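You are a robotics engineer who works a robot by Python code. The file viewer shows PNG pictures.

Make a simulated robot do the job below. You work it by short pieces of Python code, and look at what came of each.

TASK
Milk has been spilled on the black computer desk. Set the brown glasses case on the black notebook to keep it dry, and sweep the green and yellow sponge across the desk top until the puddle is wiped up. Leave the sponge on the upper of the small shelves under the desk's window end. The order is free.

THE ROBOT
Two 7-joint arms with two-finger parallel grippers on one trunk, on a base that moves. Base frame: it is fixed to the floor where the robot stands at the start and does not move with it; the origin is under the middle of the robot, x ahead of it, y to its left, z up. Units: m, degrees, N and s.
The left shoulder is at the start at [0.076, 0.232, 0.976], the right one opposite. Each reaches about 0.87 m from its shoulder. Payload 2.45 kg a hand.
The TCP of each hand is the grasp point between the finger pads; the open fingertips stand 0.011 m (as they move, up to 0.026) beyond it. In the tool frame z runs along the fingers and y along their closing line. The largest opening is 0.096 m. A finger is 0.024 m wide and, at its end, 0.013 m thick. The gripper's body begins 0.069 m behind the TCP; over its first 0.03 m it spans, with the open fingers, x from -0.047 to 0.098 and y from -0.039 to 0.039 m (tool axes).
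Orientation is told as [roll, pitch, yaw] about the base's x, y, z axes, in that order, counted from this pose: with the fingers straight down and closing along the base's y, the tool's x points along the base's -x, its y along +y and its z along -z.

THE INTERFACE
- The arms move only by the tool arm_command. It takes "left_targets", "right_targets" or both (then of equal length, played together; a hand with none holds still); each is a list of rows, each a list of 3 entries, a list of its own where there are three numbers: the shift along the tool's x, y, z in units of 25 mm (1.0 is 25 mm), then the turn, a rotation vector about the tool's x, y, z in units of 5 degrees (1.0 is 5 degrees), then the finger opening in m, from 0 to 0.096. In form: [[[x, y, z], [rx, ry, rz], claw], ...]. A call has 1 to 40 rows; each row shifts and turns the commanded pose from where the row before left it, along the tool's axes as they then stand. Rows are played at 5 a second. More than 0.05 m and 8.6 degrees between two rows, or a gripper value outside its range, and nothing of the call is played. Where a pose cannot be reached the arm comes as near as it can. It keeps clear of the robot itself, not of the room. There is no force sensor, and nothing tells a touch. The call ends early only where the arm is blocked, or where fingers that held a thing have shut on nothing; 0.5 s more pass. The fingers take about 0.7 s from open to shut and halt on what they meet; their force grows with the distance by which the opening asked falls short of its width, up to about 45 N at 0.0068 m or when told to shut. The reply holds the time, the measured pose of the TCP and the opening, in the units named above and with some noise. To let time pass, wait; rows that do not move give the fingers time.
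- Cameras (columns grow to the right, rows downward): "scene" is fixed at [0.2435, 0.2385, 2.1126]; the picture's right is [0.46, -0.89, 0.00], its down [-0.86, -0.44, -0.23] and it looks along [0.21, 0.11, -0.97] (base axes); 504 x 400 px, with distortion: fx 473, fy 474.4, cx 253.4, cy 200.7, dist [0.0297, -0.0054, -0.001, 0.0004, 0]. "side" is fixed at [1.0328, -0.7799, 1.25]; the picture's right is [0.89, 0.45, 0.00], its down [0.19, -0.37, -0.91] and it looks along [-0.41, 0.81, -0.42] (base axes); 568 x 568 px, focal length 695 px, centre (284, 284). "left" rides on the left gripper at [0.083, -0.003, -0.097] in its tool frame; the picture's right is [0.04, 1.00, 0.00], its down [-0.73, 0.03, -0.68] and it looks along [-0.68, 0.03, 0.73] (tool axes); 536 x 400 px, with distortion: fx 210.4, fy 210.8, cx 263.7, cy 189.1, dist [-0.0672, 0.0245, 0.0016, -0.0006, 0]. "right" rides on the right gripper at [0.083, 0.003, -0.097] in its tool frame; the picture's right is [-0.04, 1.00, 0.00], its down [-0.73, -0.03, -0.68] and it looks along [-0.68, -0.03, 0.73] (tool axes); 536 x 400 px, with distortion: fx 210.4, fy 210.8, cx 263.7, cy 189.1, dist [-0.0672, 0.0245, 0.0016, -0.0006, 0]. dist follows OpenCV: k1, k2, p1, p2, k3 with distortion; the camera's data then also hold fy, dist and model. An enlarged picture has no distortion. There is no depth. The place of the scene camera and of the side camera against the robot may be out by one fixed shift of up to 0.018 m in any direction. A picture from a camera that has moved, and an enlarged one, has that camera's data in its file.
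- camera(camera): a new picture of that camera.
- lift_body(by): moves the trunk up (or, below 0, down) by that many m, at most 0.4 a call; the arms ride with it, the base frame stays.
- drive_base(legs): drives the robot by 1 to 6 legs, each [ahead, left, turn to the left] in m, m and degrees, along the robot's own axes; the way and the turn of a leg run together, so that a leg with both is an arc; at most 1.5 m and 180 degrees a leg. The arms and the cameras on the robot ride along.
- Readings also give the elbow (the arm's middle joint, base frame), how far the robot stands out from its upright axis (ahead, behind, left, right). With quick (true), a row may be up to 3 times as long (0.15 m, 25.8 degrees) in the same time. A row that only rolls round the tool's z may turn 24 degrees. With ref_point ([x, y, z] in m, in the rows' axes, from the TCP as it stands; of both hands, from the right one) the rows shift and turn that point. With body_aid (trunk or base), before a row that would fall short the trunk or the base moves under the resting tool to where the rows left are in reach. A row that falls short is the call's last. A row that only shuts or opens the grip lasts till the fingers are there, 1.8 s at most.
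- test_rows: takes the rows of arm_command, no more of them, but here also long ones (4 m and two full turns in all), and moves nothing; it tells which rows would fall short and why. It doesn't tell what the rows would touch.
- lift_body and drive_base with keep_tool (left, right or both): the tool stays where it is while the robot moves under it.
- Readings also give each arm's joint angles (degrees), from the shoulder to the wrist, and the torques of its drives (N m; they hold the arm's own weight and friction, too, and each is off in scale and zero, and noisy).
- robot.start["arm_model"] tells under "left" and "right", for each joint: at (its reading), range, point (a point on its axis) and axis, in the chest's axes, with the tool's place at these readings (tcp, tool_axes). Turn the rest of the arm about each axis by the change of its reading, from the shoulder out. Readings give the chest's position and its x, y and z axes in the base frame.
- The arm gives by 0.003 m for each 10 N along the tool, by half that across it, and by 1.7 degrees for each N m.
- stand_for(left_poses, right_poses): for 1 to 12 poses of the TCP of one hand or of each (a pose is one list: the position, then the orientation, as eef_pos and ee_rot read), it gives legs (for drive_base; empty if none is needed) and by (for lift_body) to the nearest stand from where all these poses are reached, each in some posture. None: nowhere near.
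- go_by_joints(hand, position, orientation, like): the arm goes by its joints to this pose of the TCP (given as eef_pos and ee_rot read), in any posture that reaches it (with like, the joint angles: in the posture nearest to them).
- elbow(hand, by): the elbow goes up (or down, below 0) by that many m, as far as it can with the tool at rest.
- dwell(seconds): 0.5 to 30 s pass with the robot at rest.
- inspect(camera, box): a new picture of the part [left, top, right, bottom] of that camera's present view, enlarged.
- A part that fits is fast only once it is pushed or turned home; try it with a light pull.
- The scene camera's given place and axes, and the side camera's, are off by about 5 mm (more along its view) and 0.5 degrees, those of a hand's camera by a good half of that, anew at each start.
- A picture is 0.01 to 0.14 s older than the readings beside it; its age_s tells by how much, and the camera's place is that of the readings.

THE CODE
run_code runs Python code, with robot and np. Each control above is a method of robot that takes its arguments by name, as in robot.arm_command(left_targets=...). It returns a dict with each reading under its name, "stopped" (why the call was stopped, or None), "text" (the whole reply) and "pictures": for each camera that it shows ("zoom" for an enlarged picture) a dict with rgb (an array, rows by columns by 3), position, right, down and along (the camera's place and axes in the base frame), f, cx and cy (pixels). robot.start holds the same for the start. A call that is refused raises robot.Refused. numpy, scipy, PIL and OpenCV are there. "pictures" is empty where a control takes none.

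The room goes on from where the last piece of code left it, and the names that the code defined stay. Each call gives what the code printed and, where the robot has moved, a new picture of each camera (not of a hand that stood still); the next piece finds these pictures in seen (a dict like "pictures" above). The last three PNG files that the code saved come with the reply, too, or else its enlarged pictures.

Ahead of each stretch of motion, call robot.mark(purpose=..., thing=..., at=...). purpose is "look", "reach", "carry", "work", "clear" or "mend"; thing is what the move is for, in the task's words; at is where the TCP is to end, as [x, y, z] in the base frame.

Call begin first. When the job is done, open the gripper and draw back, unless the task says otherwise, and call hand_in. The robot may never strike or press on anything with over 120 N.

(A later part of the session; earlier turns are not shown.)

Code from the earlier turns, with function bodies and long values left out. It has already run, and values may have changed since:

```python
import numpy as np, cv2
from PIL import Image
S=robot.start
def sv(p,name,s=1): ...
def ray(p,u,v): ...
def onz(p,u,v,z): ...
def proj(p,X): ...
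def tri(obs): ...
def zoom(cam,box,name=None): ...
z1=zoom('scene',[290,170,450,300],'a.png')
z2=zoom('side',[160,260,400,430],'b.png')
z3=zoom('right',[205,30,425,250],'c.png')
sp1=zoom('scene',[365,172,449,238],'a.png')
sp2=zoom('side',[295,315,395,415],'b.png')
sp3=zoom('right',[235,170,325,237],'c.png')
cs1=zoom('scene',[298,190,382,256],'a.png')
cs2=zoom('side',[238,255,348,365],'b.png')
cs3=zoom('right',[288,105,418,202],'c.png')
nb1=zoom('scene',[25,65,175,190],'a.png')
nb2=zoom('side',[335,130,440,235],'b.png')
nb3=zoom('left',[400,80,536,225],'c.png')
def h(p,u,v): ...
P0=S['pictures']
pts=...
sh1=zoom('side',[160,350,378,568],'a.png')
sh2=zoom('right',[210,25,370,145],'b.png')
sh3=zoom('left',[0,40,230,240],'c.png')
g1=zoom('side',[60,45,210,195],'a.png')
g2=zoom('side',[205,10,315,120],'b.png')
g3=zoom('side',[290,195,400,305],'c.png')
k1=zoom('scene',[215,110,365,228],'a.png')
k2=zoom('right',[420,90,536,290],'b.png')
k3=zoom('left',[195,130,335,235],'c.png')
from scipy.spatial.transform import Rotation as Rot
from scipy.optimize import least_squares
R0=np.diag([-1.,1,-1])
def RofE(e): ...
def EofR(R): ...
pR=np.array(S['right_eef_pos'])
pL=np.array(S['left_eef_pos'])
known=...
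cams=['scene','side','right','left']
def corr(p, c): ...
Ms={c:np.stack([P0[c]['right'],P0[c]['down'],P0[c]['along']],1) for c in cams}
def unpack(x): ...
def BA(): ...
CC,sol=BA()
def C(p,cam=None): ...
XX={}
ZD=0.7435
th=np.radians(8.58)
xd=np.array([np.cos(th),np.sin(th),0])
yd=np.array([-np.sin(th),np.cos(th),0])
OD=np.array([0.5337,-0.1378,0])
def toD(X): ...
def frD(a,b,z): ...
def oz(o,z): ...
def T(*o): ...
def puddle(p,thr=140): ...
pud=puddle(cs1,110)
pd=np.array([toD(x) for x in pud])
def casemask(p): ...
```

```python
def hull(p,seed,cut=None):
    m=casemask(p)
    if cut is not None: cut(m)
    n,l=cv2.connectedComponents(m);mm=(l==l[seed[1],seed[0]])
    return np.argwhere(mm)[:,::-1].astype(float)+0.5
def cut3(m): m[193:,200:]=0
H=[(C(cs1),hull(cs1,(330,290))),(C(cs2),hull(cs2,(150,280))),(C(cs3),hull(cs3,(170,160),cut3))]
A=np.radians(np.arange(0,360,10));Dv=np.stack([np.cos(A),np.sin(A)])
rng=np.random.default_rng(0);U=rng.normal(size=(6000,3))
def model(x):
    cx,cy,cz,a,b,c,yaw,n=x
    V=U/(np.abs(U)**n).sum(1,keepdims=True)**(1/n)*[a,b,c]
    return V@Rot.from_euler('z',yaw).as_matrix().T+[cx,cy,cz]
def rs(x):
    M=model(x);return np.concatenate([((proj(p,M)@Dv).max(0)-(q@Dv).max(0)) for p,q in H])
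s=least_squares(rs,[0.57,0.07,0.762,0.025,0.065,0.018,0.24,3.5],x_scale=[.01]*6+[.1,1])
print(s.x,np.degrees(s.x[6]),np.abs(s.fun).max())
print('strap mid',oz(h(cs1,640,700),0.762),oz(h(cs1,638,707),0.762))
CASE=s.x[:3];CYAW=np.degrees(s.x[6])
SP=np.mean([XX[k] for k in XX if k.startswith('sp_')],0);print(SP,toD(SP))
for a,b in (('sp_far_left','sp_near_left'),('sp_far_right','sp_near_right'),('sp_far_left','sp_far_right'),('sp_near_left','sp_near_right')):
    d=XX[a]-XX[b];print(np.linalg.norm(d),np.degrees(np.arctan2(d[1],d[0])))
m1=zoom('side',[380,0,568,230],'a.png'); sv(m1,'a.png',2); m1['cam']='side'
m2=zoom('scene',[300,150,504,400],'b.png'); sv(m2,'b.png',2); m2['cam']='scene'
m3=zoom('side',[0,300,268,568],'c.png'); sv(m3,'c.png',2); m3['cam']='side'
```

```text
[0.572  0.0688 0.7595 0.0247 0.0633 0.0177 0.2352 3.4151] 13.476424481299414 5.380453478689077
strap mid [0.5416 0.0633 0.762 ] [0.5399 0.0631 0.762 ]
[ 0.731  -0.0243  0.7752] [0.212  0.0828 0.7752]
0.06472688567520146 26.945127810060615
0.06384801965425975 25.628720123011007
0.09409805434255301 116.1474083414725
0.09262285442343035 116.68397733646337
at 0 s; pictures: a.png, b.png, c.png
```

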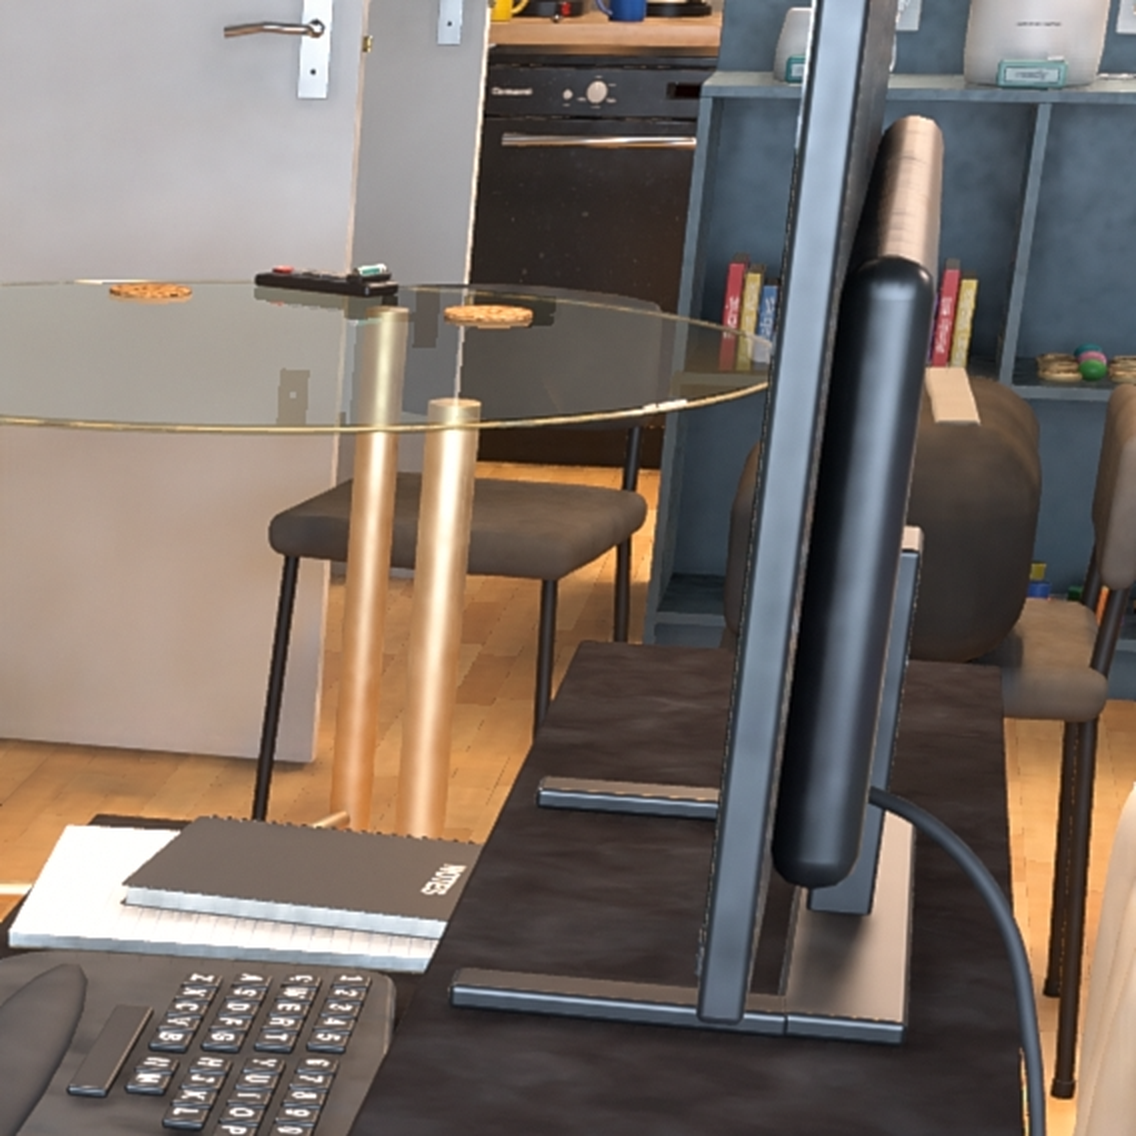

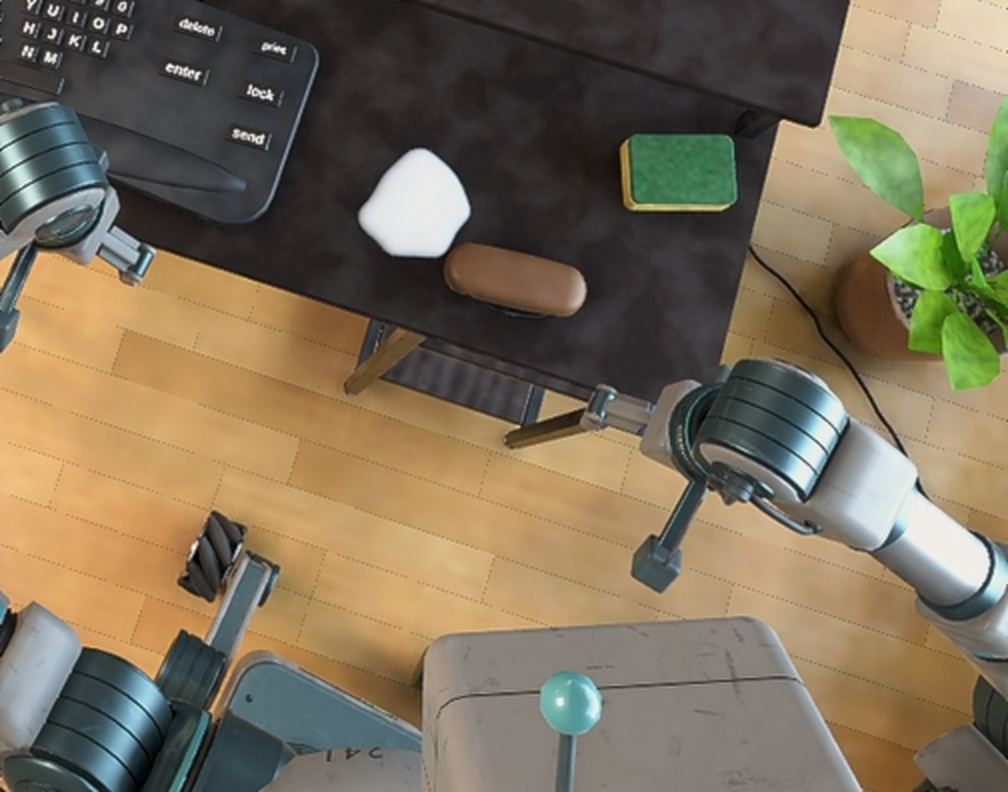

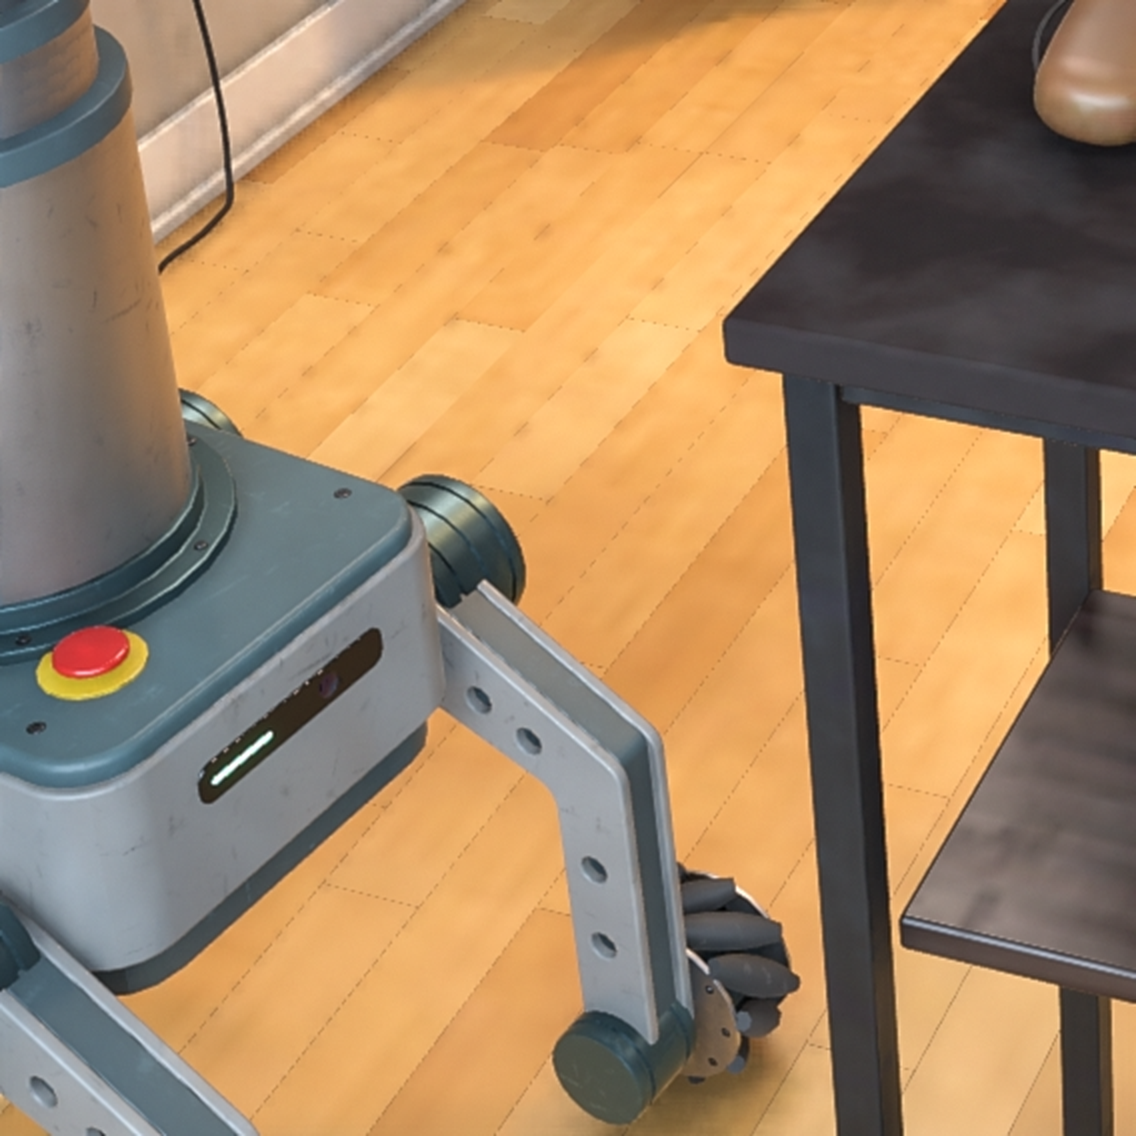

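```python
AM=S['arm_model']
def fk(hand,q,chest):
    m=AM[hand];R=np.eye(3);t=np.zeros(3);P=[];Ax=[]
    for i in range(7):
        a=np.array(m['axis'][i]);a=a/np.linalg.norm(a);p=np.array(m['point'][i])
        P.append(R@p+t);Ax.append(R@a)
        Ri=Rot.from_rotvec(a*np.radians(q[i]-m['at'][i])).as_matrix()
        t=t+R@(p-Ri@p);R=R@Ri
    cp,cR=chest
    return cp+cR@(R@np.array(m['tcp'])+t), cR@R@np.array(m['tool_axes']).T, np.array([cp+cR@p for p in P]),np.array([cR@a for a in Ax])
def chestof(r): return np.array(r['chest position']),np.array(r['chest axes']).T
ch0=chestof(S)
print(fk('right',S['right_joint angles'],ch0)[:3])
def chest_at(x,y,hd):
    Rz=Rot.from_euler('z',hd-0.2,degrees=True).as_matrix()
    return Rz@(ch0[0]-[0.0048,-0.0016,0])+[x,y,0],Rz@ch0[1]
def ik(hand,p,R,q0,chest,w=0.0002):
    rg=np.array(AM[hand]['range'])
    def f(q):
        pp,RR,_,_=fk(hand,q,chest)
        return np.r_[(pp-p)*10,Rot.from_matrix(RR@R.T).as_rotvec()*2,(q-q0)*w]
    s=least_squares(f,np.clip(q0,rg[:,0]+.1,rg[:,1]-.1),bounds=(rg[:,0],rg[:,1]))
    return s.x,np.linalg.norm(s.fun[:6])
def ony(o,y):
    oo,r=ray(C(o[0]),o[1],o[2]);return oo+r*(y-oo[1])/r[1]
for nm,uv,dy in (('cam fb',(165,372),-0.012),('cam bb',(87,272),-0.012),('cam top',(135,205),-0.012),('lens',(226,325),0.003),('body bl',(367,530),-0.036),('body br',(605,553),-0.036),('body tr',(605,255),-0.036),('box b',(770,510),-0.02),('box t',(762,288),-0.02),('pad top',(742,686),0.048),('ring l',(380,130),-0.017),('ring r',(762,120),0.017)):
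    print(nm,ony(h(g1,*uv),pR[1]+dy)-pR)
def onx(o,x):
    oo,r=ray(C(o[0]),o[1],o[2]);return oo+r*(x-oo[0])/r[0]
for nm,uv in (('knuckle R',(462,806)),('knuckle L',(883,664)),('pivot R',(583,560))): print(nm,onx(h(g1,*uv),pR[0]+0.015)-pR)
print('wrist',[oz(h(m2,*uv),1.23)-pR for uv in ((735,368),(790,365),(848,415),(797,492),(700,445))])
print('wheel',oz(h(m2,215,513),0.06),oz(h(m2,277,567),0.06),oz(h(m2,180,582),0.06))
TILT=45
for st in ((0.05,0.2,0),(0.05,0.2,8.6),(0.08,0.2,0),(0.05,0.25,0),(0.05,0.25,-10)):
    ch=chest_at(*st);print('stand',st)
    q=np.array(S['right_joint angles'])
    for nm,p,e in (('sponge',[0.728,-0.017,0.7745],[0,-TILT,-63.6]),('wipe',frD(0.11,0.3,0.7745),[0,-TILT,8.6]),('wipe2',frD(0.08,0.37,0.7745),[0,-TILT,8.6]),('out',frD(-0.09,0.145,0.8),[0,-TILT,8.6]),('low',frD(-0.09,0.145,0.53),[0,-TILT,8.6]),('shelf',frD(0.10,0.145,0.4975),[0,-TILT,8.6])):
        q,e_=ik('right',np.array(p),RofE(e),q,ch);P=fk('right',q,ch)[2];print('  ',nm,q.round(0),round(e_,4),'elbow',P[3].round(2),'reach',np.linalg.norm(P[5]-P[1]).round(3))
    q,e_=ik('left',np.array([0.53,0.9,0.795]),RofE([0,0,-76.5]),np.array(S['left_joint angles']),ch);P=fk('left',q,ch)[2];print('   nb',q.round(0),round(e_,4),np.linalg.norm(P[5]-P[1]).round(3))
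q,e_=ik('left',np.array([0.572,0.069,0.775]),RofE([0,0,-76.5]),np.array(S['left_joint angles']),ch0);print(q,e_,fk('left',q,ch0)[2])
```

```text
(array([ 0.4439, -0.0494,  1.0046]), array([[-1.    ,  0.0011,  0.004 ],
       [ 0.0012,  1.    ,  0.0004],
       [-0.004 ,  0.0004, -1.    ]]), array([[ 0.0745, -0.1605,  0.9759],
       [ 0.0744, -0.2315,  0.9759],
       [ 0.166 , -0.2701,  1.0029],
       [ 0.3869, -0.3337,  1.0792],
       [ 0.4238, -0.2474,  1.1282],
       [ 0.4432, -0.0496,  1.2112],
       [ 0.4434, -0.0495,  1.1562]]))
cam fb [-0.0858 -0.012   0.0935]
cam bb [-0.1011 -0.012   0.1098]
cam top [-0.0881 -0.012   0.122 ]
lens [-0.0839  0.003   0.0997]
body bl [-0.023  -0.036   0.0749]
body br [ 0.0273 -0.036   0.0752]
body tr [ 0.0326 -0.036   0.1237]
box b [ 0.0499 -0.02    0.0814]
box t [ 0.0516 -0.02    0.1175]
pad top [-0.0098  0.048   0.0329]
ring l [-0.0273 -0.017   0.1382]
ring r [0.0269 0.017  0.1389]
knuckle R [ 0.015  -0.064   0.0373]
knuckle L [0.015  0.0583 0.0373]
pivot R [ 0.015  -0.0265  0.0713]
wrist [array([0.0205, 0.0365, 0.2284]), array([0.0366, 0.0086, 0.2284]), array([ 0.0249, -0.0319,  0.2284]), array([-0.029 , -0.0217,  0.2284]), array([-0.0296,  0.0378,  0.2284])]
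wheel [0.2745 0.2138 0.06  ] [0.2496 0.11   0.06  ] [0.175  0.2151 0.06  ]
stand (0.05, 0.2, 0)
   sponge [ 108.   19. -104.   73. -124.   99.  -62.] 0.0001 elbow [ 0.45 -0.12  0.98] reach 0.566
   wipe [ 112.   26. -107.  120. -138.   76.  -83.] 0.0001 elbow [ 0.44 -0.15  1.  ] reach 0.386
   wipe2 [ 111.   14. -105.  119. -137.   84.  -76.] 0.0 elbow [ 0.46 -0.09  1.  ] reach 0.389
   out [ 122.   67. -107.  144. -116.   70. -108.] 0.795 elbow [ 0.27 -0.34  1.01] reach 0.263
   low [ -15.   22.   -7.  128. -164.   50. -172.] 0.2742 elbow [-0.02 -0.16  0.68] reach 0.344
   shelf [  26.   28.  -32.   96. -164.   49. -155.] 0.2164 elbow [ 0.2  -0.17  0.67] reach 0.486
   nb [ 131.   72. -125.   52.  103.  -86.  -99.] 0.0004 0.62
stand (0.05, 0.2, 8.6)
   sponge [ 107.   34. -102.   84. -125.  104.  -59.] 0.0001 elbow [ 0.48 -0.14  0.98] reach 0.53
   wipe [ 110.   37. -106.  127. -140.   81.  -81.] 0.0001 elbow [ 0.47 -0.16  0.99] reach 0.35
   wipe2 [ 109.   24. -104.  126. -139.   90.  -74.] 0.0 elbow [ 0.49 -0.08  0.99] reach 0.356
   out [ 120.   85. -102.  144. -106.   69. -122.] 1.0284 elbow [ 0.26 -0.35  0.98] reach 0.263
   low [ -24.   18.    3.  131. -164.   46. -172.] 0.258 elbow [-0.02 -0.15  0.71] reach 0.329
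   shelf [  11.   18.   -7.  102. -164.   50. -172.] 0.213 elbow [ 0.17 -0.12  0.65] reach 0.461
   nb [ 120.   56. -117.   42.  107.  -86. -102.] 0.0006 0.639
stand (0.08, 0.2, 0)
   sponge [ 108.   23. -103.   82. -124.  103.  -58.] 0.0001 elbow [ 0.48 -0.14  0.98] reach 0.537
   wipe [ 112.   26. -106.  125. -139.   80.  -80.] 0.0001 elbow [ 0.47 -0.15  1.  ] reach 0.36
   wipe2 [ 110.   13. -104.  123. -137.   88.  -73.] 0.0 elbow [ 0.49 -0.08  1.  ] reach 0.367
   out [ 121.   69. -104.  144. -108.   71. -112.] 1.0133 elbow [ 0.3  -0.34  1.01] reach 0.263
   low [ -20.   23.   -5.  131. -164.   47. -172.] 0.2991 elbow [-0.01 -0.16  0.7 ] reach 0.33
   shelf [  15.   18.  -17.  102. -164.   51. -172.] 0.2456 elbow [ 0.17 -0.13  0.65] reach 0.465
   nb [ 138.   78. -128.   60.   99.  -88.  -96.] 0.0003 0.601
stand (0.05, 0.25, 0)
   sponge [ 108.   26. -103.   77. -126.   98.  -65.] 0.0001 elbow [ 0.44 -0.1   0.98] reach 0.555
   wipe [ 111.   35. -107.  124. -140.   73.  -87.] 0.0001 elbow [ 0.42 -0.15  1.  ] reach 0.364
   wipe2 [ 110.   23. -105.  125. -139.   83.  -79.] 0.0 elbow [ 0.44 -0.09  0.99] reach 0.359
   out [ 117.   88. -103.  144. -112.   59. -130.] 0.7181 elbow [ 0.16 -0.32  0.98] reach 0.263
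   low [ -17.   24.   -2.  128. -164.   47. -172.] 0.1076 elbow [-0.03 -0.12  0.7 ] reach 0.346
   shelf [  18.   20.  -15.   97. -164.   49. -172.] 0.085 elbow [ 0.16 -0.09  0.65] reach 0.483
   nb [ 137.   76. -127.   67.  100.  -86.  -87.] 0.0003 0.584
stand (0.05, 0.25, -10)
   sponge [ 108.    9. -106.   62. -123.   92.  -70.] 0.0001 elbow [ 0.41 -0.07  0.98] reach 0.597
   wipe [ 113.   22. -107.  115. -137.   67.  -89.] 0.0001 elbow [ 0.38 -0.14  1.01] reach 0.405
   wipe2 [ 112.   12. -106.  117. -137.   76.  -82.] 0.0 elbow [ 0.41 -0.09  1.01] reach 0.398
   out [ 124.   68. -113.  144. -125.   58. -114.] 0.4441 elbow [ 0.17 -0.32  1.01] reach 0.263
   low [  -4.   27.  -15.  124. -164.   51. -172.] 0.1088 elbow [-0.03 -0.12  0.68] reach 0.366
   shelf [  36.   26.  -44.   89. -164.   46. -154.] 0.0642 elbow [ 0.18 -0.14  0.69] reach 0.513
   nb [ 150.   95. -124.   72.   84.  -98.  -88.] 0.0002 0.569
[ 118.7222   21.0052 -108.095    86.1593  103.3503  -77.8366  -14.7062] 0.00012532201877796 [[0.0745 0.1623 0.9759]
 [0.0744 0.2333 0.976 ]
 [0.1681 0.2702 0.9977]
 [0.3988 0.3293 1.0415]
 [0.4724 0.2546 1.027 ]
 [0.5719 0.069  0.9817]
 [0.5719 0.069  0.9266]]
at 0 s; pictures: none, as the robot has not moved
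```

```python
print('wall',[toD(oz(h(m3,*uv),0)) for uv in ((160,243),(465,5))])
print('tramp',toD(oz((P0['side'],200,280),0)),toD(oz((P0['side'],228,293),0)),toD(oz((P0['side'],270,248),0)))
print('right furniture',[oz((P0['right'],u,v),0) for u,v in ((130,147),(20,0))])
print('pot',oz((P0['right'],190,127),0))
print('cables',[oz((P0['scene'],u,v),0) for u,v in ((27,253),(57,302),(60,272),(120,234))])
def swivel(hand,q,chest):
    P=fk(hand,q,chest)[2];s,e,w=P[1],P[3],P[5];n=(w-s)/np.linalg.norm(w-s)
    d=np.array([0,0,-1.]);d=d-n*(d@n);d/=np.linalg.norm(d);o=np.cross(d,n)*(1 if hand=='right' else -1)
    v=e-s;return np.degrees(np.arctan2(v@o,v@d))
def iks(hand,p,R,q0,chest,sw):
    def f(q):
        pp,RR,_,_=fk(hand,q,chest)
        return np.r_[(pp-p)*10,Rot.from_matrix(RR@R.T).as_rotvec()*2,(swivel(hand,q,chest)-sw)*0.02]
    s=least_squares(f,q0,method='lm');return s.x,np.linalg.norm(s.fun)
print(swivel('right',S['right_joint angles'],ch0),swivel('left',S['left_joint angles'],ch0))
def sweep(hand,st,L,q0):
    ch=chest_at(*st);print('stand',st)
    for nm,p,e in L:
        q=np.array(q0,float)
        for sw in (100,80,60,40):
            q,e_=iks(hand,np.array(p),RofE(e),q,ch,sw);P=fk(hand,q,ch)[2];print('  ',nm,sw,q.round(0),round(e_,3),'elbow',P[3].round(2),'reach',np.linalg.norm(P[5]-P[1]).round(3))
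qq=[108,19,-104,73,-124,99,-62]
sweep('right',(0.03,0.24,0),(('sponge',[0.728,-0.017,0.7745],[0,-TILT,-63.6]),('wipe',frD(0.11,0.3,0.7745),[0,-TILT,8.6]),('wipe-81',frD(0.11,0.3,0.7745),[0,-TILT,-81.4])),qq)
for st in ((-0.17,0.21,0),(-0.15,0.1,0)):
  sweep('right',st,(('out',frD(-0.09,0.145,0.8),[0,-TILT,8.6]),('low',frD(-0.09,0.145,0.53),[0,-TILT,8.6]),('shelf',frD(0.10,0.145,0.4975),[0,-TILT,8.6])),qq)
```

```text
wall [array([-1.0919,  1.0316,  0.    ]), array([-1.0898,  1.5114,  0.    ])]
tramp [-0.8227  1.8217  0.    ] [-0.6536  1.7336  0.    ] [-0.6545  2.2802  0.    ]
right furniture [array([ 0.9996, -0.8998,  0.    ]), array([ 0.3267, -1.0143,  0.    ])]
pot [ 0.8893 -0.4887  0.    ]
cables [array([0.0359, 1.2501, 0.    ]), array([-0.0844,  1.0169,  0.    ]), array([0.0306, 1.075 , 0.    ]), array([0.2952, 0.9268, 0.    ])]
83.28367274711815 79.15048252840148
stand (0.03, 0.24, 0)
   sponge 100 [ 107.   22. -102.   70. -127.   97.  -68.] 0.0 elbow [ 0.43 -0.09  0.98] reach 0.576
   sponge 80 [  95.   22.  -80.   70. -145.  105.  -77.] 0.0 elbow [ 0.42 -0.09  0.92] reach 0.576
   sponge 60 [  84.   19.  -60.   70. -164.  110.  -88.] 0.0 elbow [ 0.41 -0.08  0.87] reach 0.576
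   sponge 40 [  75.   12.  -41.   70. -185.  111. -101.] 0.0 elbow [ 0.4  -0.04  0.82] reach 0.576
   wipe 100 [ 110.   33. -105.  119. -139.   72.  -90.] 0.0 elbow [ 0.4  -0.15  0.99] reach 0.386
   wipe 80 [  90.   34.  -83.  119. -145.   83. -104.] 0.0 elbow [ 0.39 -0.16  0.9 ] reach 0.386
   wipe 60 [  72.   29.  -62.  119. -154.   92. -119.] 0.0 elbow [ 0.37 -0.13  0.81] reach 0.386
   wipe 40 [  57.   19.  -45.  119. -165.   99. -136.] 0.0 elbow [ 0.33 -0.08  0.74] reach 0.386
   wipe-81 100 [ 107.    0. -101.   71. -108.  119.  -32.] 0.0 elbow [0.44 0.04 0.98] reach 0.571
   wipe-81 80 [  95.    1.  -85.   71. -128.  130.  -39.] 0.0 elbow [0.44 0.03 0.92] reach 0.571
   wipe-81 60 [  85.   -2.  -68.   71. -153.  137.  -52.] 0.0 elbow [0.42 0.05 0.86] reach 0.571
   wipe-81 40 [  75.   -7.  -52.   71. -182.  140.  -70.] 0.0 elbow [0.4  0.08 0.82] reach 0.571
stand (-0.17, 0.21, 0)
   out 100 [ 116.   57. -108.  120. -133.   57. -109.] 0.0 elbow [ 0.11 -0.29  1.01] reach 0.381
   out 80 [  86.   57.  -71.  120. -135.   70. -123.] 0.0 elbow [ 0.1  -0.29  0.91] reach 0.381
   out 60 [  63.   47.  -42.  120. -141.   82. -137.] 0.0 elbow [ 0.1  -0.26  0.82] reach 0.381
   out 40 [  51.   33.  -23.  120. -149.   92. -151.] 0.0 elbow [ 0.09 -0.2   0.75] reach 0.381
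   low 100 [  77.   46. -103.   97. -171.   43.  -93.] 0.0 elbow [ 0.12 -0.25  0.85] reach 0.484
   low 80 [  56.   46.  -74.   97. -168.   46. -114.] 0.0 elbow [ 0.07 -0.25  0.78] reach 0.484
   low 60 [  39.   39.  -49.   97. -167.   49. -135.] 0.0 elbow [ 0.03 -0.22  0.73] reach 0.484
   low 40 [  28.   28.  -29.   97. -167.   52. -155.] 0.0 elbow [-0.01 -0.17  0.68] reach 0.484
   shelf 100 [  78.   10. -101.   24. -110.   15. -152.] 0.0 elbow [ 0.2  -0.05  0.81] reach 0.658
   shelf 80 [  73.   10.  -81.   24. -123.   19. -159.] 0.0 elbow [ 0.19 -0.05  0.8 ] reach 0.658
   shelf 60 [  70.    8.  -61.   24. -135.   22. -167.] 0.0 elbow [ 0.19 -0.04  0.79] reach 0.658
   shelf 40 [  66.    6.  -41.   24. -147.   25. -176.] 0.0 elbow [ 0.18 -0.04  0.78] reach 0.658
stand (-0.15, 0.1, 0)
   out 100 [ 113.   40. -104.  122. -136.   69.  -95.] 0.0 elbow [ 0.2  -0.33  1.01] reach 0.375
   out 80 [  91.   41.  -79.  122. -141.   81. -109.] 0.0 elbow [ 0.19 -0.33  0.91] reach 0.375
   out 60 [  72.   34.  -56.  122. -149.   92. -124.] 0.0 elbow [ 0.17 -0.3   0.82] reach 0.375
   out 40 [  58.   23.  -38.  122. -159.  100. -140.] 0.0 elbow [ 0.15 -0.25  0.75] reach 0.375
   low 100 [  83.   31. -113.   98. -171.   56.  -81.] 0.0 elbow [ 0.2  -0.29  0.85] reach 0.479
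   low 80 [  66.   34.  -90.   98. -174.   58.  -99.] 0.0 elbow [ 0.15 -0.3   0.78] reach 0.479
   low 60 [  49.   31.  -67.   98. -176.   59. -117.] 0.0 elbow [ 0.1  -0.29  0.73] reach 0.479
   low 40 [  35.   24.  -47.   98. -180.   60. -136.] 0.0 elbow [ 0.05 -0.25  0.68] reach 0.479
   shelf 100 [  79.    2. -107.   30. -137.   22. -119.] 0.0 elbow [ 0.22 -0.12  0.81] reach 0.653
   shelf 80 [  74.    3.  -87.   30. -146.   25. -129.] 0.0 elbow [ 0.21 -0.12  0.79] reach 0.653
   shelf 60 [  69.    2.  -67.   30. -156.   28. -139.] 0.0 elbow [ 0.2  -0.11  0.78] reach 0.653
   shelf 40 [  65.   -1.  -48.   30. -166.   30. -150.] 0.0 elbow [ 0.19 -0.1   0.77] reach 0.653
at 0 s; pictures: none, as the robot has not moved
```

```python
from scipy.spatial.transform import Slerp
from math import comb
CMD={}
def sync(r,hands=('left','right'),grip=False):
    for hd in hands:
        g=min(0.096,r[hd+'_grip_width']) if (grip or hd not in CMD) else CMD[hd][2]
        CMD[hd]=[np.array(r[hd+'_eef_pos'],float),RofE(r[hd+'_ee_rot']),g]
sync(S)
CMD['left'][2]=CMD['right'][2]=0.096
def bez(P,n=400):
    P=np.array(P,float);k=len(P)-1;t=np.linspace(0,1,n)[:,None]
    return sum(comb(k,i)*t**i*(1-t)**(k-i)*P[i] for i in range(k+1))
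def ss(x): x=np.clip(x,0,1); return x*x*(3-2*x)
def plan(start,ctrl,e=None,g=None,v=0.04,w=7.5,acc=0.012,rot=(0,1),gr=(0,1),vend=None):
    # poses along a Bezier curve, eased at both ends
    p0,Ra,g0=start;B=bez([p0]+list(ctrl));L=np.r_[0,np.cumsum(np.linalg.norm(np.diff(B,axis=0),axis=1))]
    s=L/L[-1];Rb=Ra if e is None else RofE(e);g1=g0 if g is None else g
    rv=Rot.from_matrix(Rb@Ra.T).as_rotvec();x=np.clip((s-rot[0])/(rot[1]-rot[0]),0,1);fr=0.5*x+0.5*ss(x)
    dm=np.maximum(np.diff(L),np.diff(fr)*np.degrees(np.linalg.norm(rv))/w*v);M=np.r_[0,np.cumsum(dm)]
    n=1
    while True:
        i=np.arange(n);st=np.minimum(np.minimum((i+.7)*acc,(n-i-.5)*(vend or acc)),v)
        if st.sum()>=M[-1]: break
        n+=1
    m=np.cumsum(st)/st.sum()*M[-1];out=[]
    for mi in m:
        p=np.array([np.interp(mi,M,B[:,j]) for j in range(3)]);f=np.interp(mi,M,fr);si=np.interp(mi,M,s)
        out.append([p,Rot.from_rotvec(rv*f).as_matrix()@Ra,g1 if si>=gr[0] else g0])
    return out
def rows(start,poses):
    p,R,_=start;o=[]
    for q,Q,g in poses:
        o.append([(R.T@(q-p)/0.025).tolist(),(np.degrees(Rot.from_matrix(R.T@Q).as_rotvec())/5).tolist(),float(g)]);p,R=q,Q
    return o
def show(r,hd):
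    print('stopped',r['stopped'],'| t',r['clock'],'| pos',r[hd+'_eef_pos'],'rot',r[hd+'_ee_rot'],'grip',r[hd+'_grip_width'])
    print('   q',r[hd+'_joint angles'],'tau',r[hd+'_joint torques'],'elbow',r[hd+'_elbow'],'chest',r['chest position'],'base',r['robot x, y, heading'])
LAST=S
def play(hd,poses):
    global LAST
    r=robot.arm_command(**{hd+'_targets':rows(CMD[hd],poses)});LAST=r
    CMD[hd]=[np.array(poses[-1][0]),poses[-1][1],poses[-1][2]]
    show(r,hd);print('   err',np.array(r[hd+'_eef_pos'])-CMD[hd][0])
    if r['stopped']: print(r['text']); sync(r,(hd,))
    return r
def test(hd,poses):
    r=robot.test_rows(**{hd+'_targets':rows(CMD[hd],poses)});print(len(poses),'rows:',r['text']);return r
G=np.array([0.570,0.0683,0.7740])
pl=plan(CMD['left'],[[0.50,0.27,0.96],G+[0,0,0.16],G+[0,0,0.09],G],e=[0,0,-76.5],g=0.088,rot=(0,0.8),gr=(0.3,1),vend=0.006)
for p in pl: print(p[0],EofR(p[1]).round(1))
t=test('left',pl)
print(t.keys())
```

```text
[0.3966 0.4046 1.0075] [ 0.1  0.  -0.9]
[0.4077 0.3894 1.0024] [ 0.1  0.  -3.3]
[0.4245 0.3646 0.9947] [ 0.1  0.  -7.9]
[0.444  0.3336 0.9857] [  0.1   0.  -14.9]
[0.4605 0.3053 0.9776] [  0.1   0.  -22. ]
[0.4752 0.2786 0.9699] [  0.1   0.  -29.2]
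[0.4888 0.2527 0.9622] [  0.1   0.  -36.4]
[0.5017 0.2268 0.9541] [  0.    0.  -43.6]
[0.5144 0.2005 0.9449] [  0.    0.  -50.7]
[0.5271 0.1728 0.9339] [  0.    0.  -57.9]
[0.5401 0.143  0.9193] [  0.    0.  -65.1]
[0.5527 0.113  0.8993] [  0.    0.  -71.5]
[0.5624 0.0886 0.873 ] [  0.    0.  -76.2]
[0.5674 0.0753 0.845 ] [  0.    0.  -76.5]
[0.5694 0.0701 0.8198] [  0.    0.  -76.5]
[0.5699 0.0686 0.7998] [  0.    0.  -76.5]
[0.57   0.0683 0.7855] [  0.    0.  -76.5]
[0.57   0.0683 0.7769] [  0.    0.  -76.5]
[0.57   0.0683 0.774 ] [  0.    0.  -76.5]
19 rows: every row is in reach
dict_keys(['stopped', 'text', 'every row is in reach', 'pictures'])
at 0 s; pictures: scene, side
```

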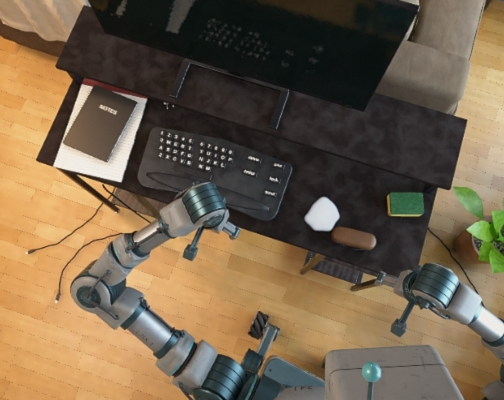

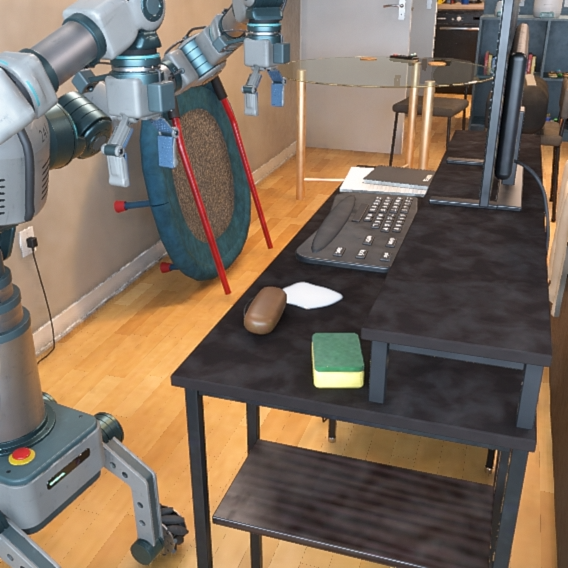

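```python
robot.mark(purpose='reach',thing='brown glasses case',at=G.tolist())
r=play('left',pl)
a=zoom('side',[205,225,345,365],'a.png');sv(a,'a.png',1.5)
```

```text
stopped None | t 4.8 | pos [0.5701, 0.0668, 0.7753] rot [-0.1, -0.1, -76.6] grip 0.088
   q [119.5, 21.5, -108.2, 88.4, 103.4, -77.5, -13.2] tau [21.33, 0.6, 8.24, -1.83, -0.14, 0.13, 0.05] elbow [0.3985, 0.3327, 1.0484] chest [0.0619, -0.0003, 0.9819] base [0.0048, -0.0016, 0.2]
   err [ 0.0001 -0.0015  0.0013]
at 5 s; pictures: scene, left, side, a.png
```

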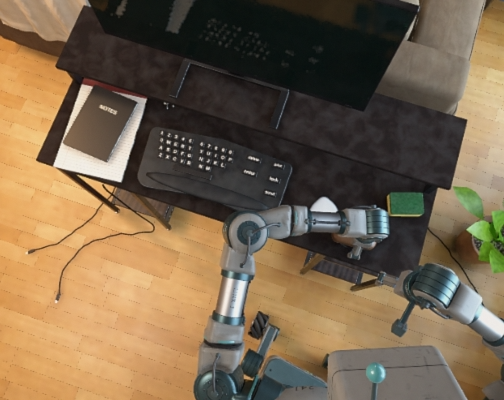

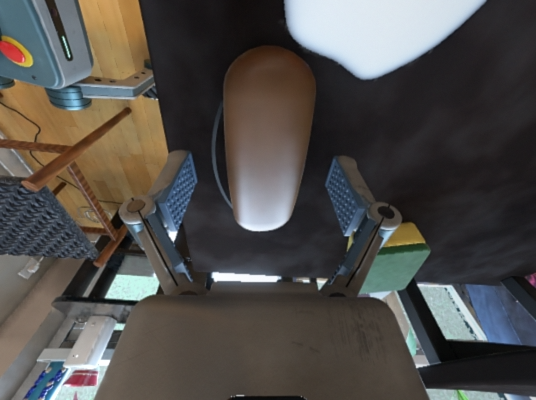

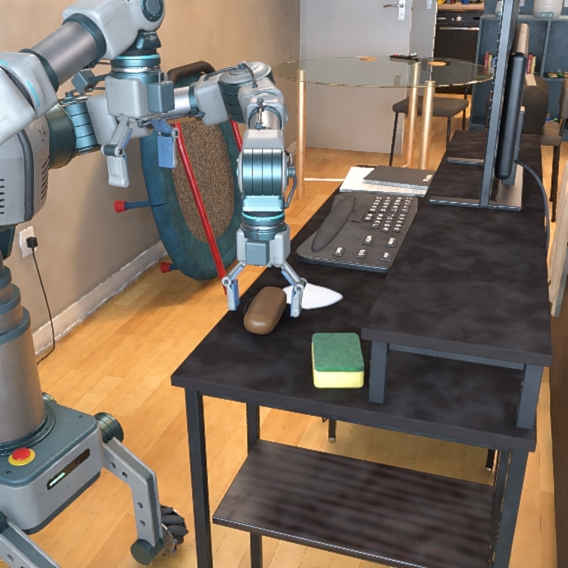

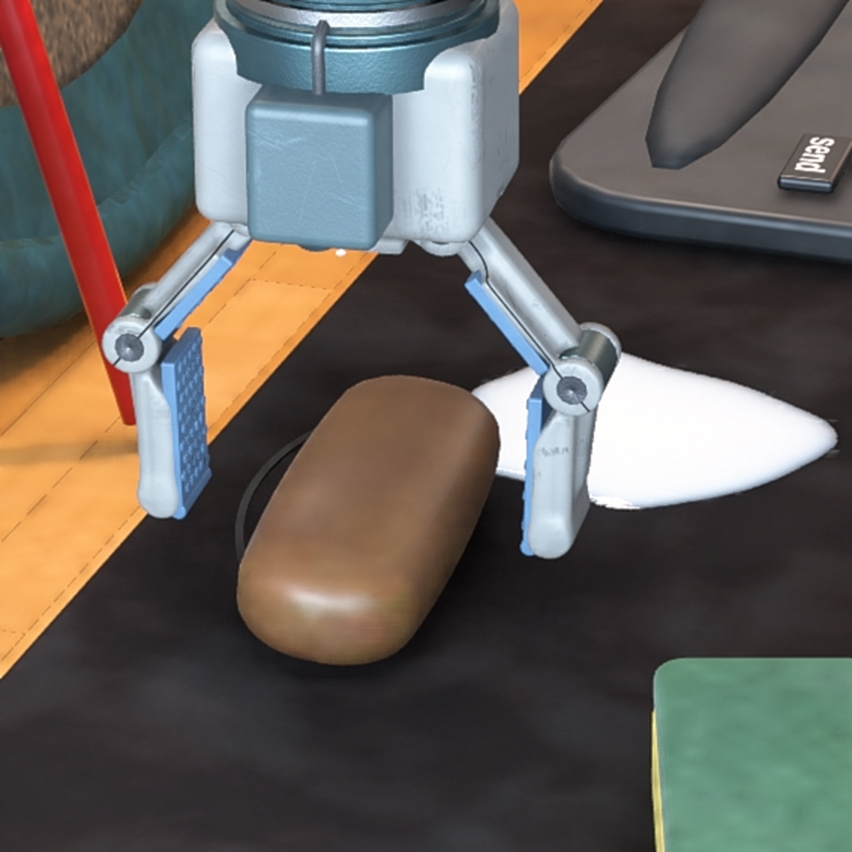

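```python
L1=seen['left'];L1['cam']='left'
print('chair foot',oz((L1,130,110),0),oz((L1,109,216),0),'seat corners',oz((L1,25,185),0.45),oz((L1,97,263),0.45))
def grip(hd,g): return play(hd,[[CMD[hd][0],CMD[hd][1],g]])
r=grip('left',0.042)
a=zoom('side',[205,225,345,365],'a.png');sv(a,'a.png',1.5)
```

```text
chair foot [ 0.0924 -0.3446  0.    ] [-0.1492 -1.1478  0.    ] seat corners [ 0.0074 -0.3978  0.45  ] [ 0.0879 -0.8406  0.45  ]
stopped None | t 6.0 | pos [0.5701, 0.0664, 0.7758] rot [-0.3, 0.0, -76.6] grip 0.048
   q [119.4, 21.4, -108.1, 88.0, 103.6, -77.8, -13.4] tau [20.35, 0.02, 7.84, -1.14, -0.07, 0.33, -0.04] elbow [0.3985, 0.3327, 1.0484] chest [0.0618, -0.0003, 0.9819] base [0.0048, -0.0016, 0.2]
   err [ 0.0001 -0.0019  0.0018]
at 6 s; pictures: scene, left, side, a.png
```

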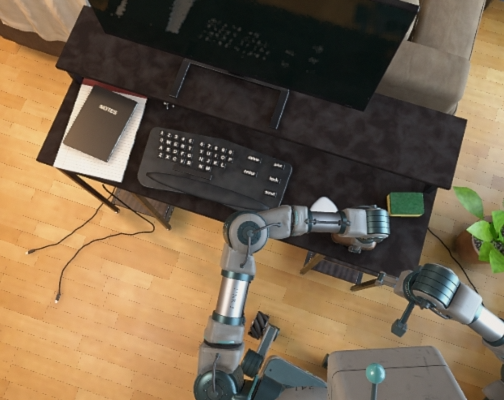

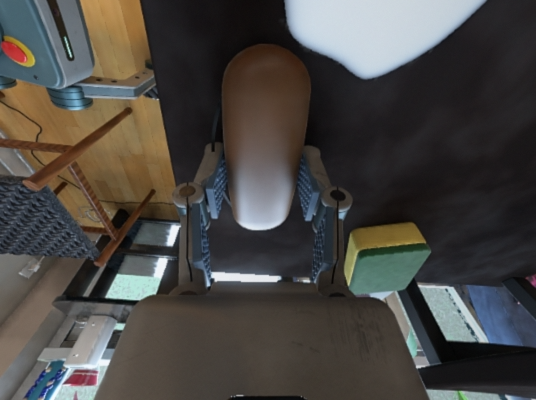

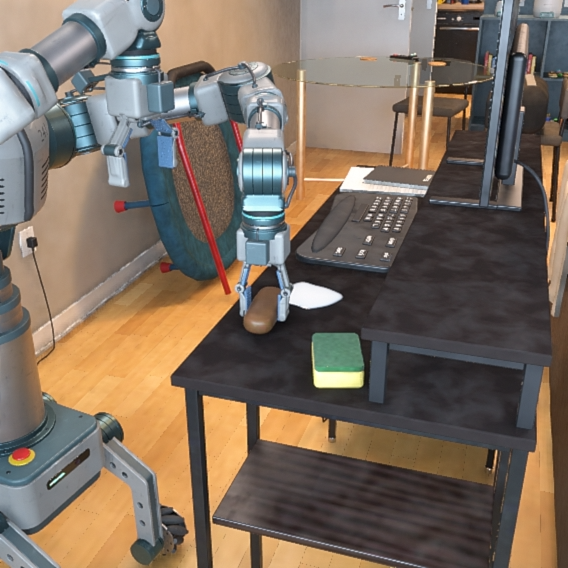

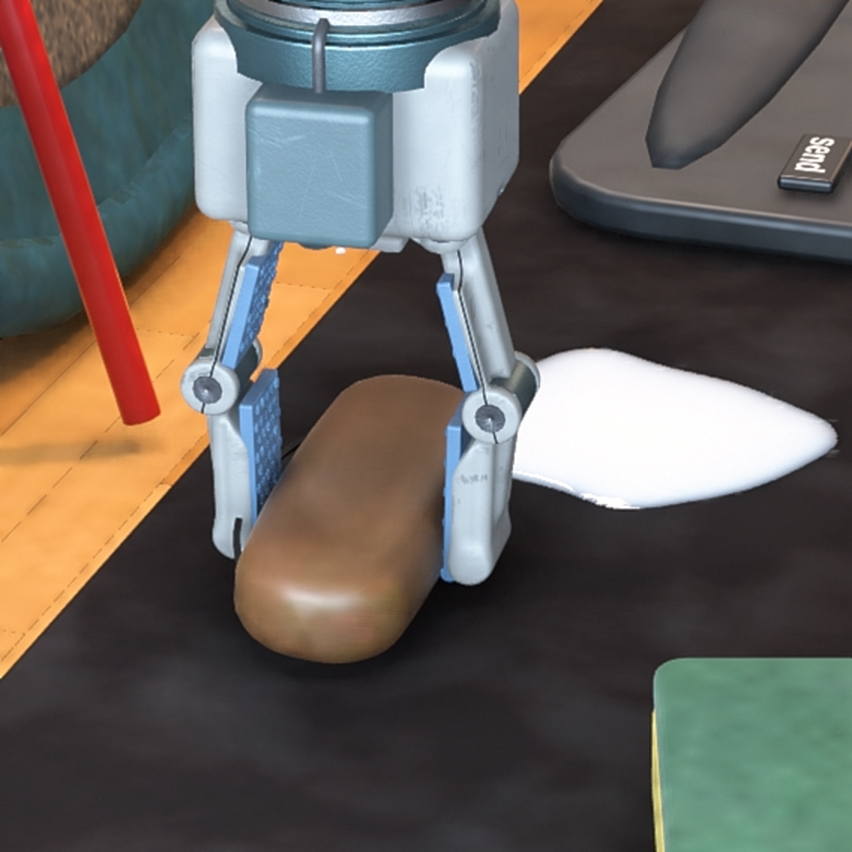

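```python
ZG_CASE=0.7755
NB=frD(0.160,1.0265,ZG_CASE+(0.764-ZD));print(NB)
robot.mark(purpose='carry',thing='brown glasses case',at=NB.tolist())
p0=CMD['left'][0]
pl=plan(CMD['left'],[p0+[0,0,0.07],p0+[0,0.03,0.11],[0.54,0.3,0.875],[0.515,0.48,0.875]],e=[0,0,-25],rot=(0.12,1))
t=test('left',pl)
if 'every row is in reach' in t['text']:
    r=play('left',pl)
    if not r['stopped'] and r['left_grip_width']>0.044:
        r=robot.drive_base(legs=[[0.026,0.24,0]]);LAST=r;sync(r);show(r,'left');show(r,'right')
```

```text
[0.5388 0.9011 0.796 ]
15 rows: every row is in reach
stopped stopped in row 8 (left hand): the held thing left the tool; the commanded pose is now the measured one | t 8.0 | pos [0.5482, 0.2428, 0.872] rot [-0.2, 0.0, -55.7] grip 0.0415
   q [133.1, 46.1, -110.0, 98.1, 108.4, -87.7, -7.3] tau [18.17, -2.98, 8.07, -2.0, -0.17, 0.06, 0.0] elbow [0.3104, 0.4578, 1.0842] chest [0.0623, 0.0014, 0.9807] base [0.0048, -0.0017, 0.2]
   err [ 0.0332 -0.2372 -0.003 ]
clock: 8.0
left_eef_pos: [0.5482, 0.2428, 0.872]
left_ee_rot: [-0.2, 0.0, -55.7]
left_grip_width: 0.0415
left_joint angles: [133.1, 46.1, -110.0, 98.1, 108.4, -87.7, -7.3]
left_joint torques: [18.17, -2.98, 8.07, -2.0, -0.17, 0.06, 0.0]
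left_elbow: [0.3104, 0.4578, 1.0842]
right_eef_pos: [0.4495, -0.0484, 1.0018]
right_ee_rot: [0.0, 0.1, 0.0]
right_grip_width: 0.0958
right_joint angles: [122.3, 21.8, -69.5, 99.4, -69.1, 112.7, -95.4]
right_joint torques: [17.34, 0.84, 8.34, -1.22, -0.07, -0.08, -0.05]
right_elbow: [0.3881, -0.3337, 1.08]
left joints allow a turn about the tool's z of: [160.0, -190.0]
trunk travel left (down, up): [-0.148, 0.419]
robot x, y, heading: [0.0048, -0.0017, 0.2]
stands out: [0.602, 0.275, 0.538, 0.403]
chest position: [0.0623, 0.0014, 0.9807]
chest axes: [[0.9611, -0.0003, -0.2762], [-0.0001, 1.0, -0.0012], [0.2762, 0.0012, 0.9611]]
stopped in row 8 (left hand): the held thing left the tool; the commanded pose is now the measured one
at 8 s; pictures: scene, left, side
```

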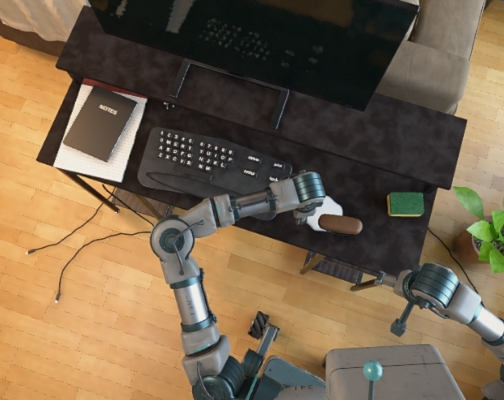

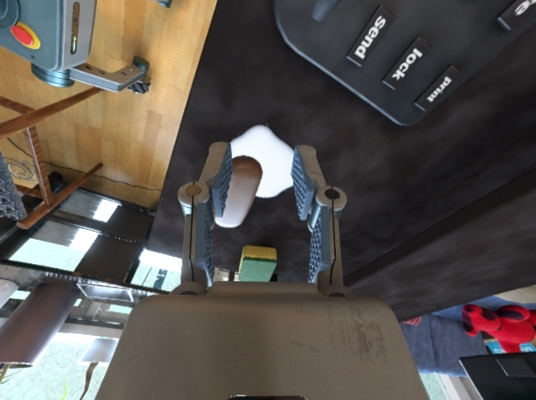

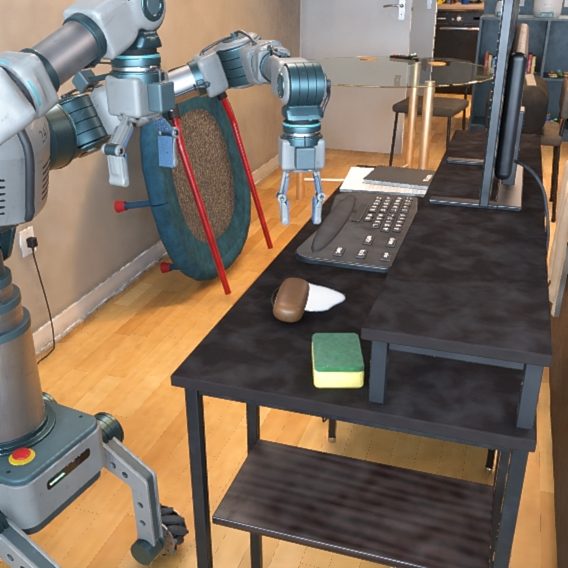

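```python
d1=zoom('scene',[298,185,382,251],'a.png');d1['cam']='scene'
d2=zoom('side',[255,250,355,350],'b.png');d2['cam']='side'
d3=zoom('left',[170,110,340,240],'c.png');d3['cam']='left'
for z,n in ((d1,'a'),(d2,'b'),(d3,'c')): sv(z,n+'.png',2)
a['cam']='side'
# finger tips of the failed grip, from the picture taken then
for nm,uv in (('far pad tip',(445,580)),('far pad top',(449,424)),('near pad top',(253,405)),('near pad low',(256,520)),('far knuckle',(491,418)),('near knuckle',(207,389))):
    o,rr=ray(C(a),uv[0]/1.5,uv[1]/1.5);Rg=RofE([-0.3,0,-76.6]);pg=np.array([0.5701,0.0664,0.7758])
    oo=Rg.T@(o-pg);dd=Rg.T@rr;xx=-0.015 if 'kn' in nm else -0.012;print(nm,oo+dd*(xx-oo[0])/dd[0])
```

```text
far pad tip [-0.012   0.0249  0.0258]
far pad top [-0.012   0.026  -0.0184]
near pad top [-0.012  -0.0252 -0.0181]
near pad low [-0.012  -0.0251  0.0145]
far knuckle [-0.015   0.0375 -0.0227]
near knuckle [-0.015  -0.0364 -0.0228]
at 8 s; pictures: a.png, b.png, c.png
```

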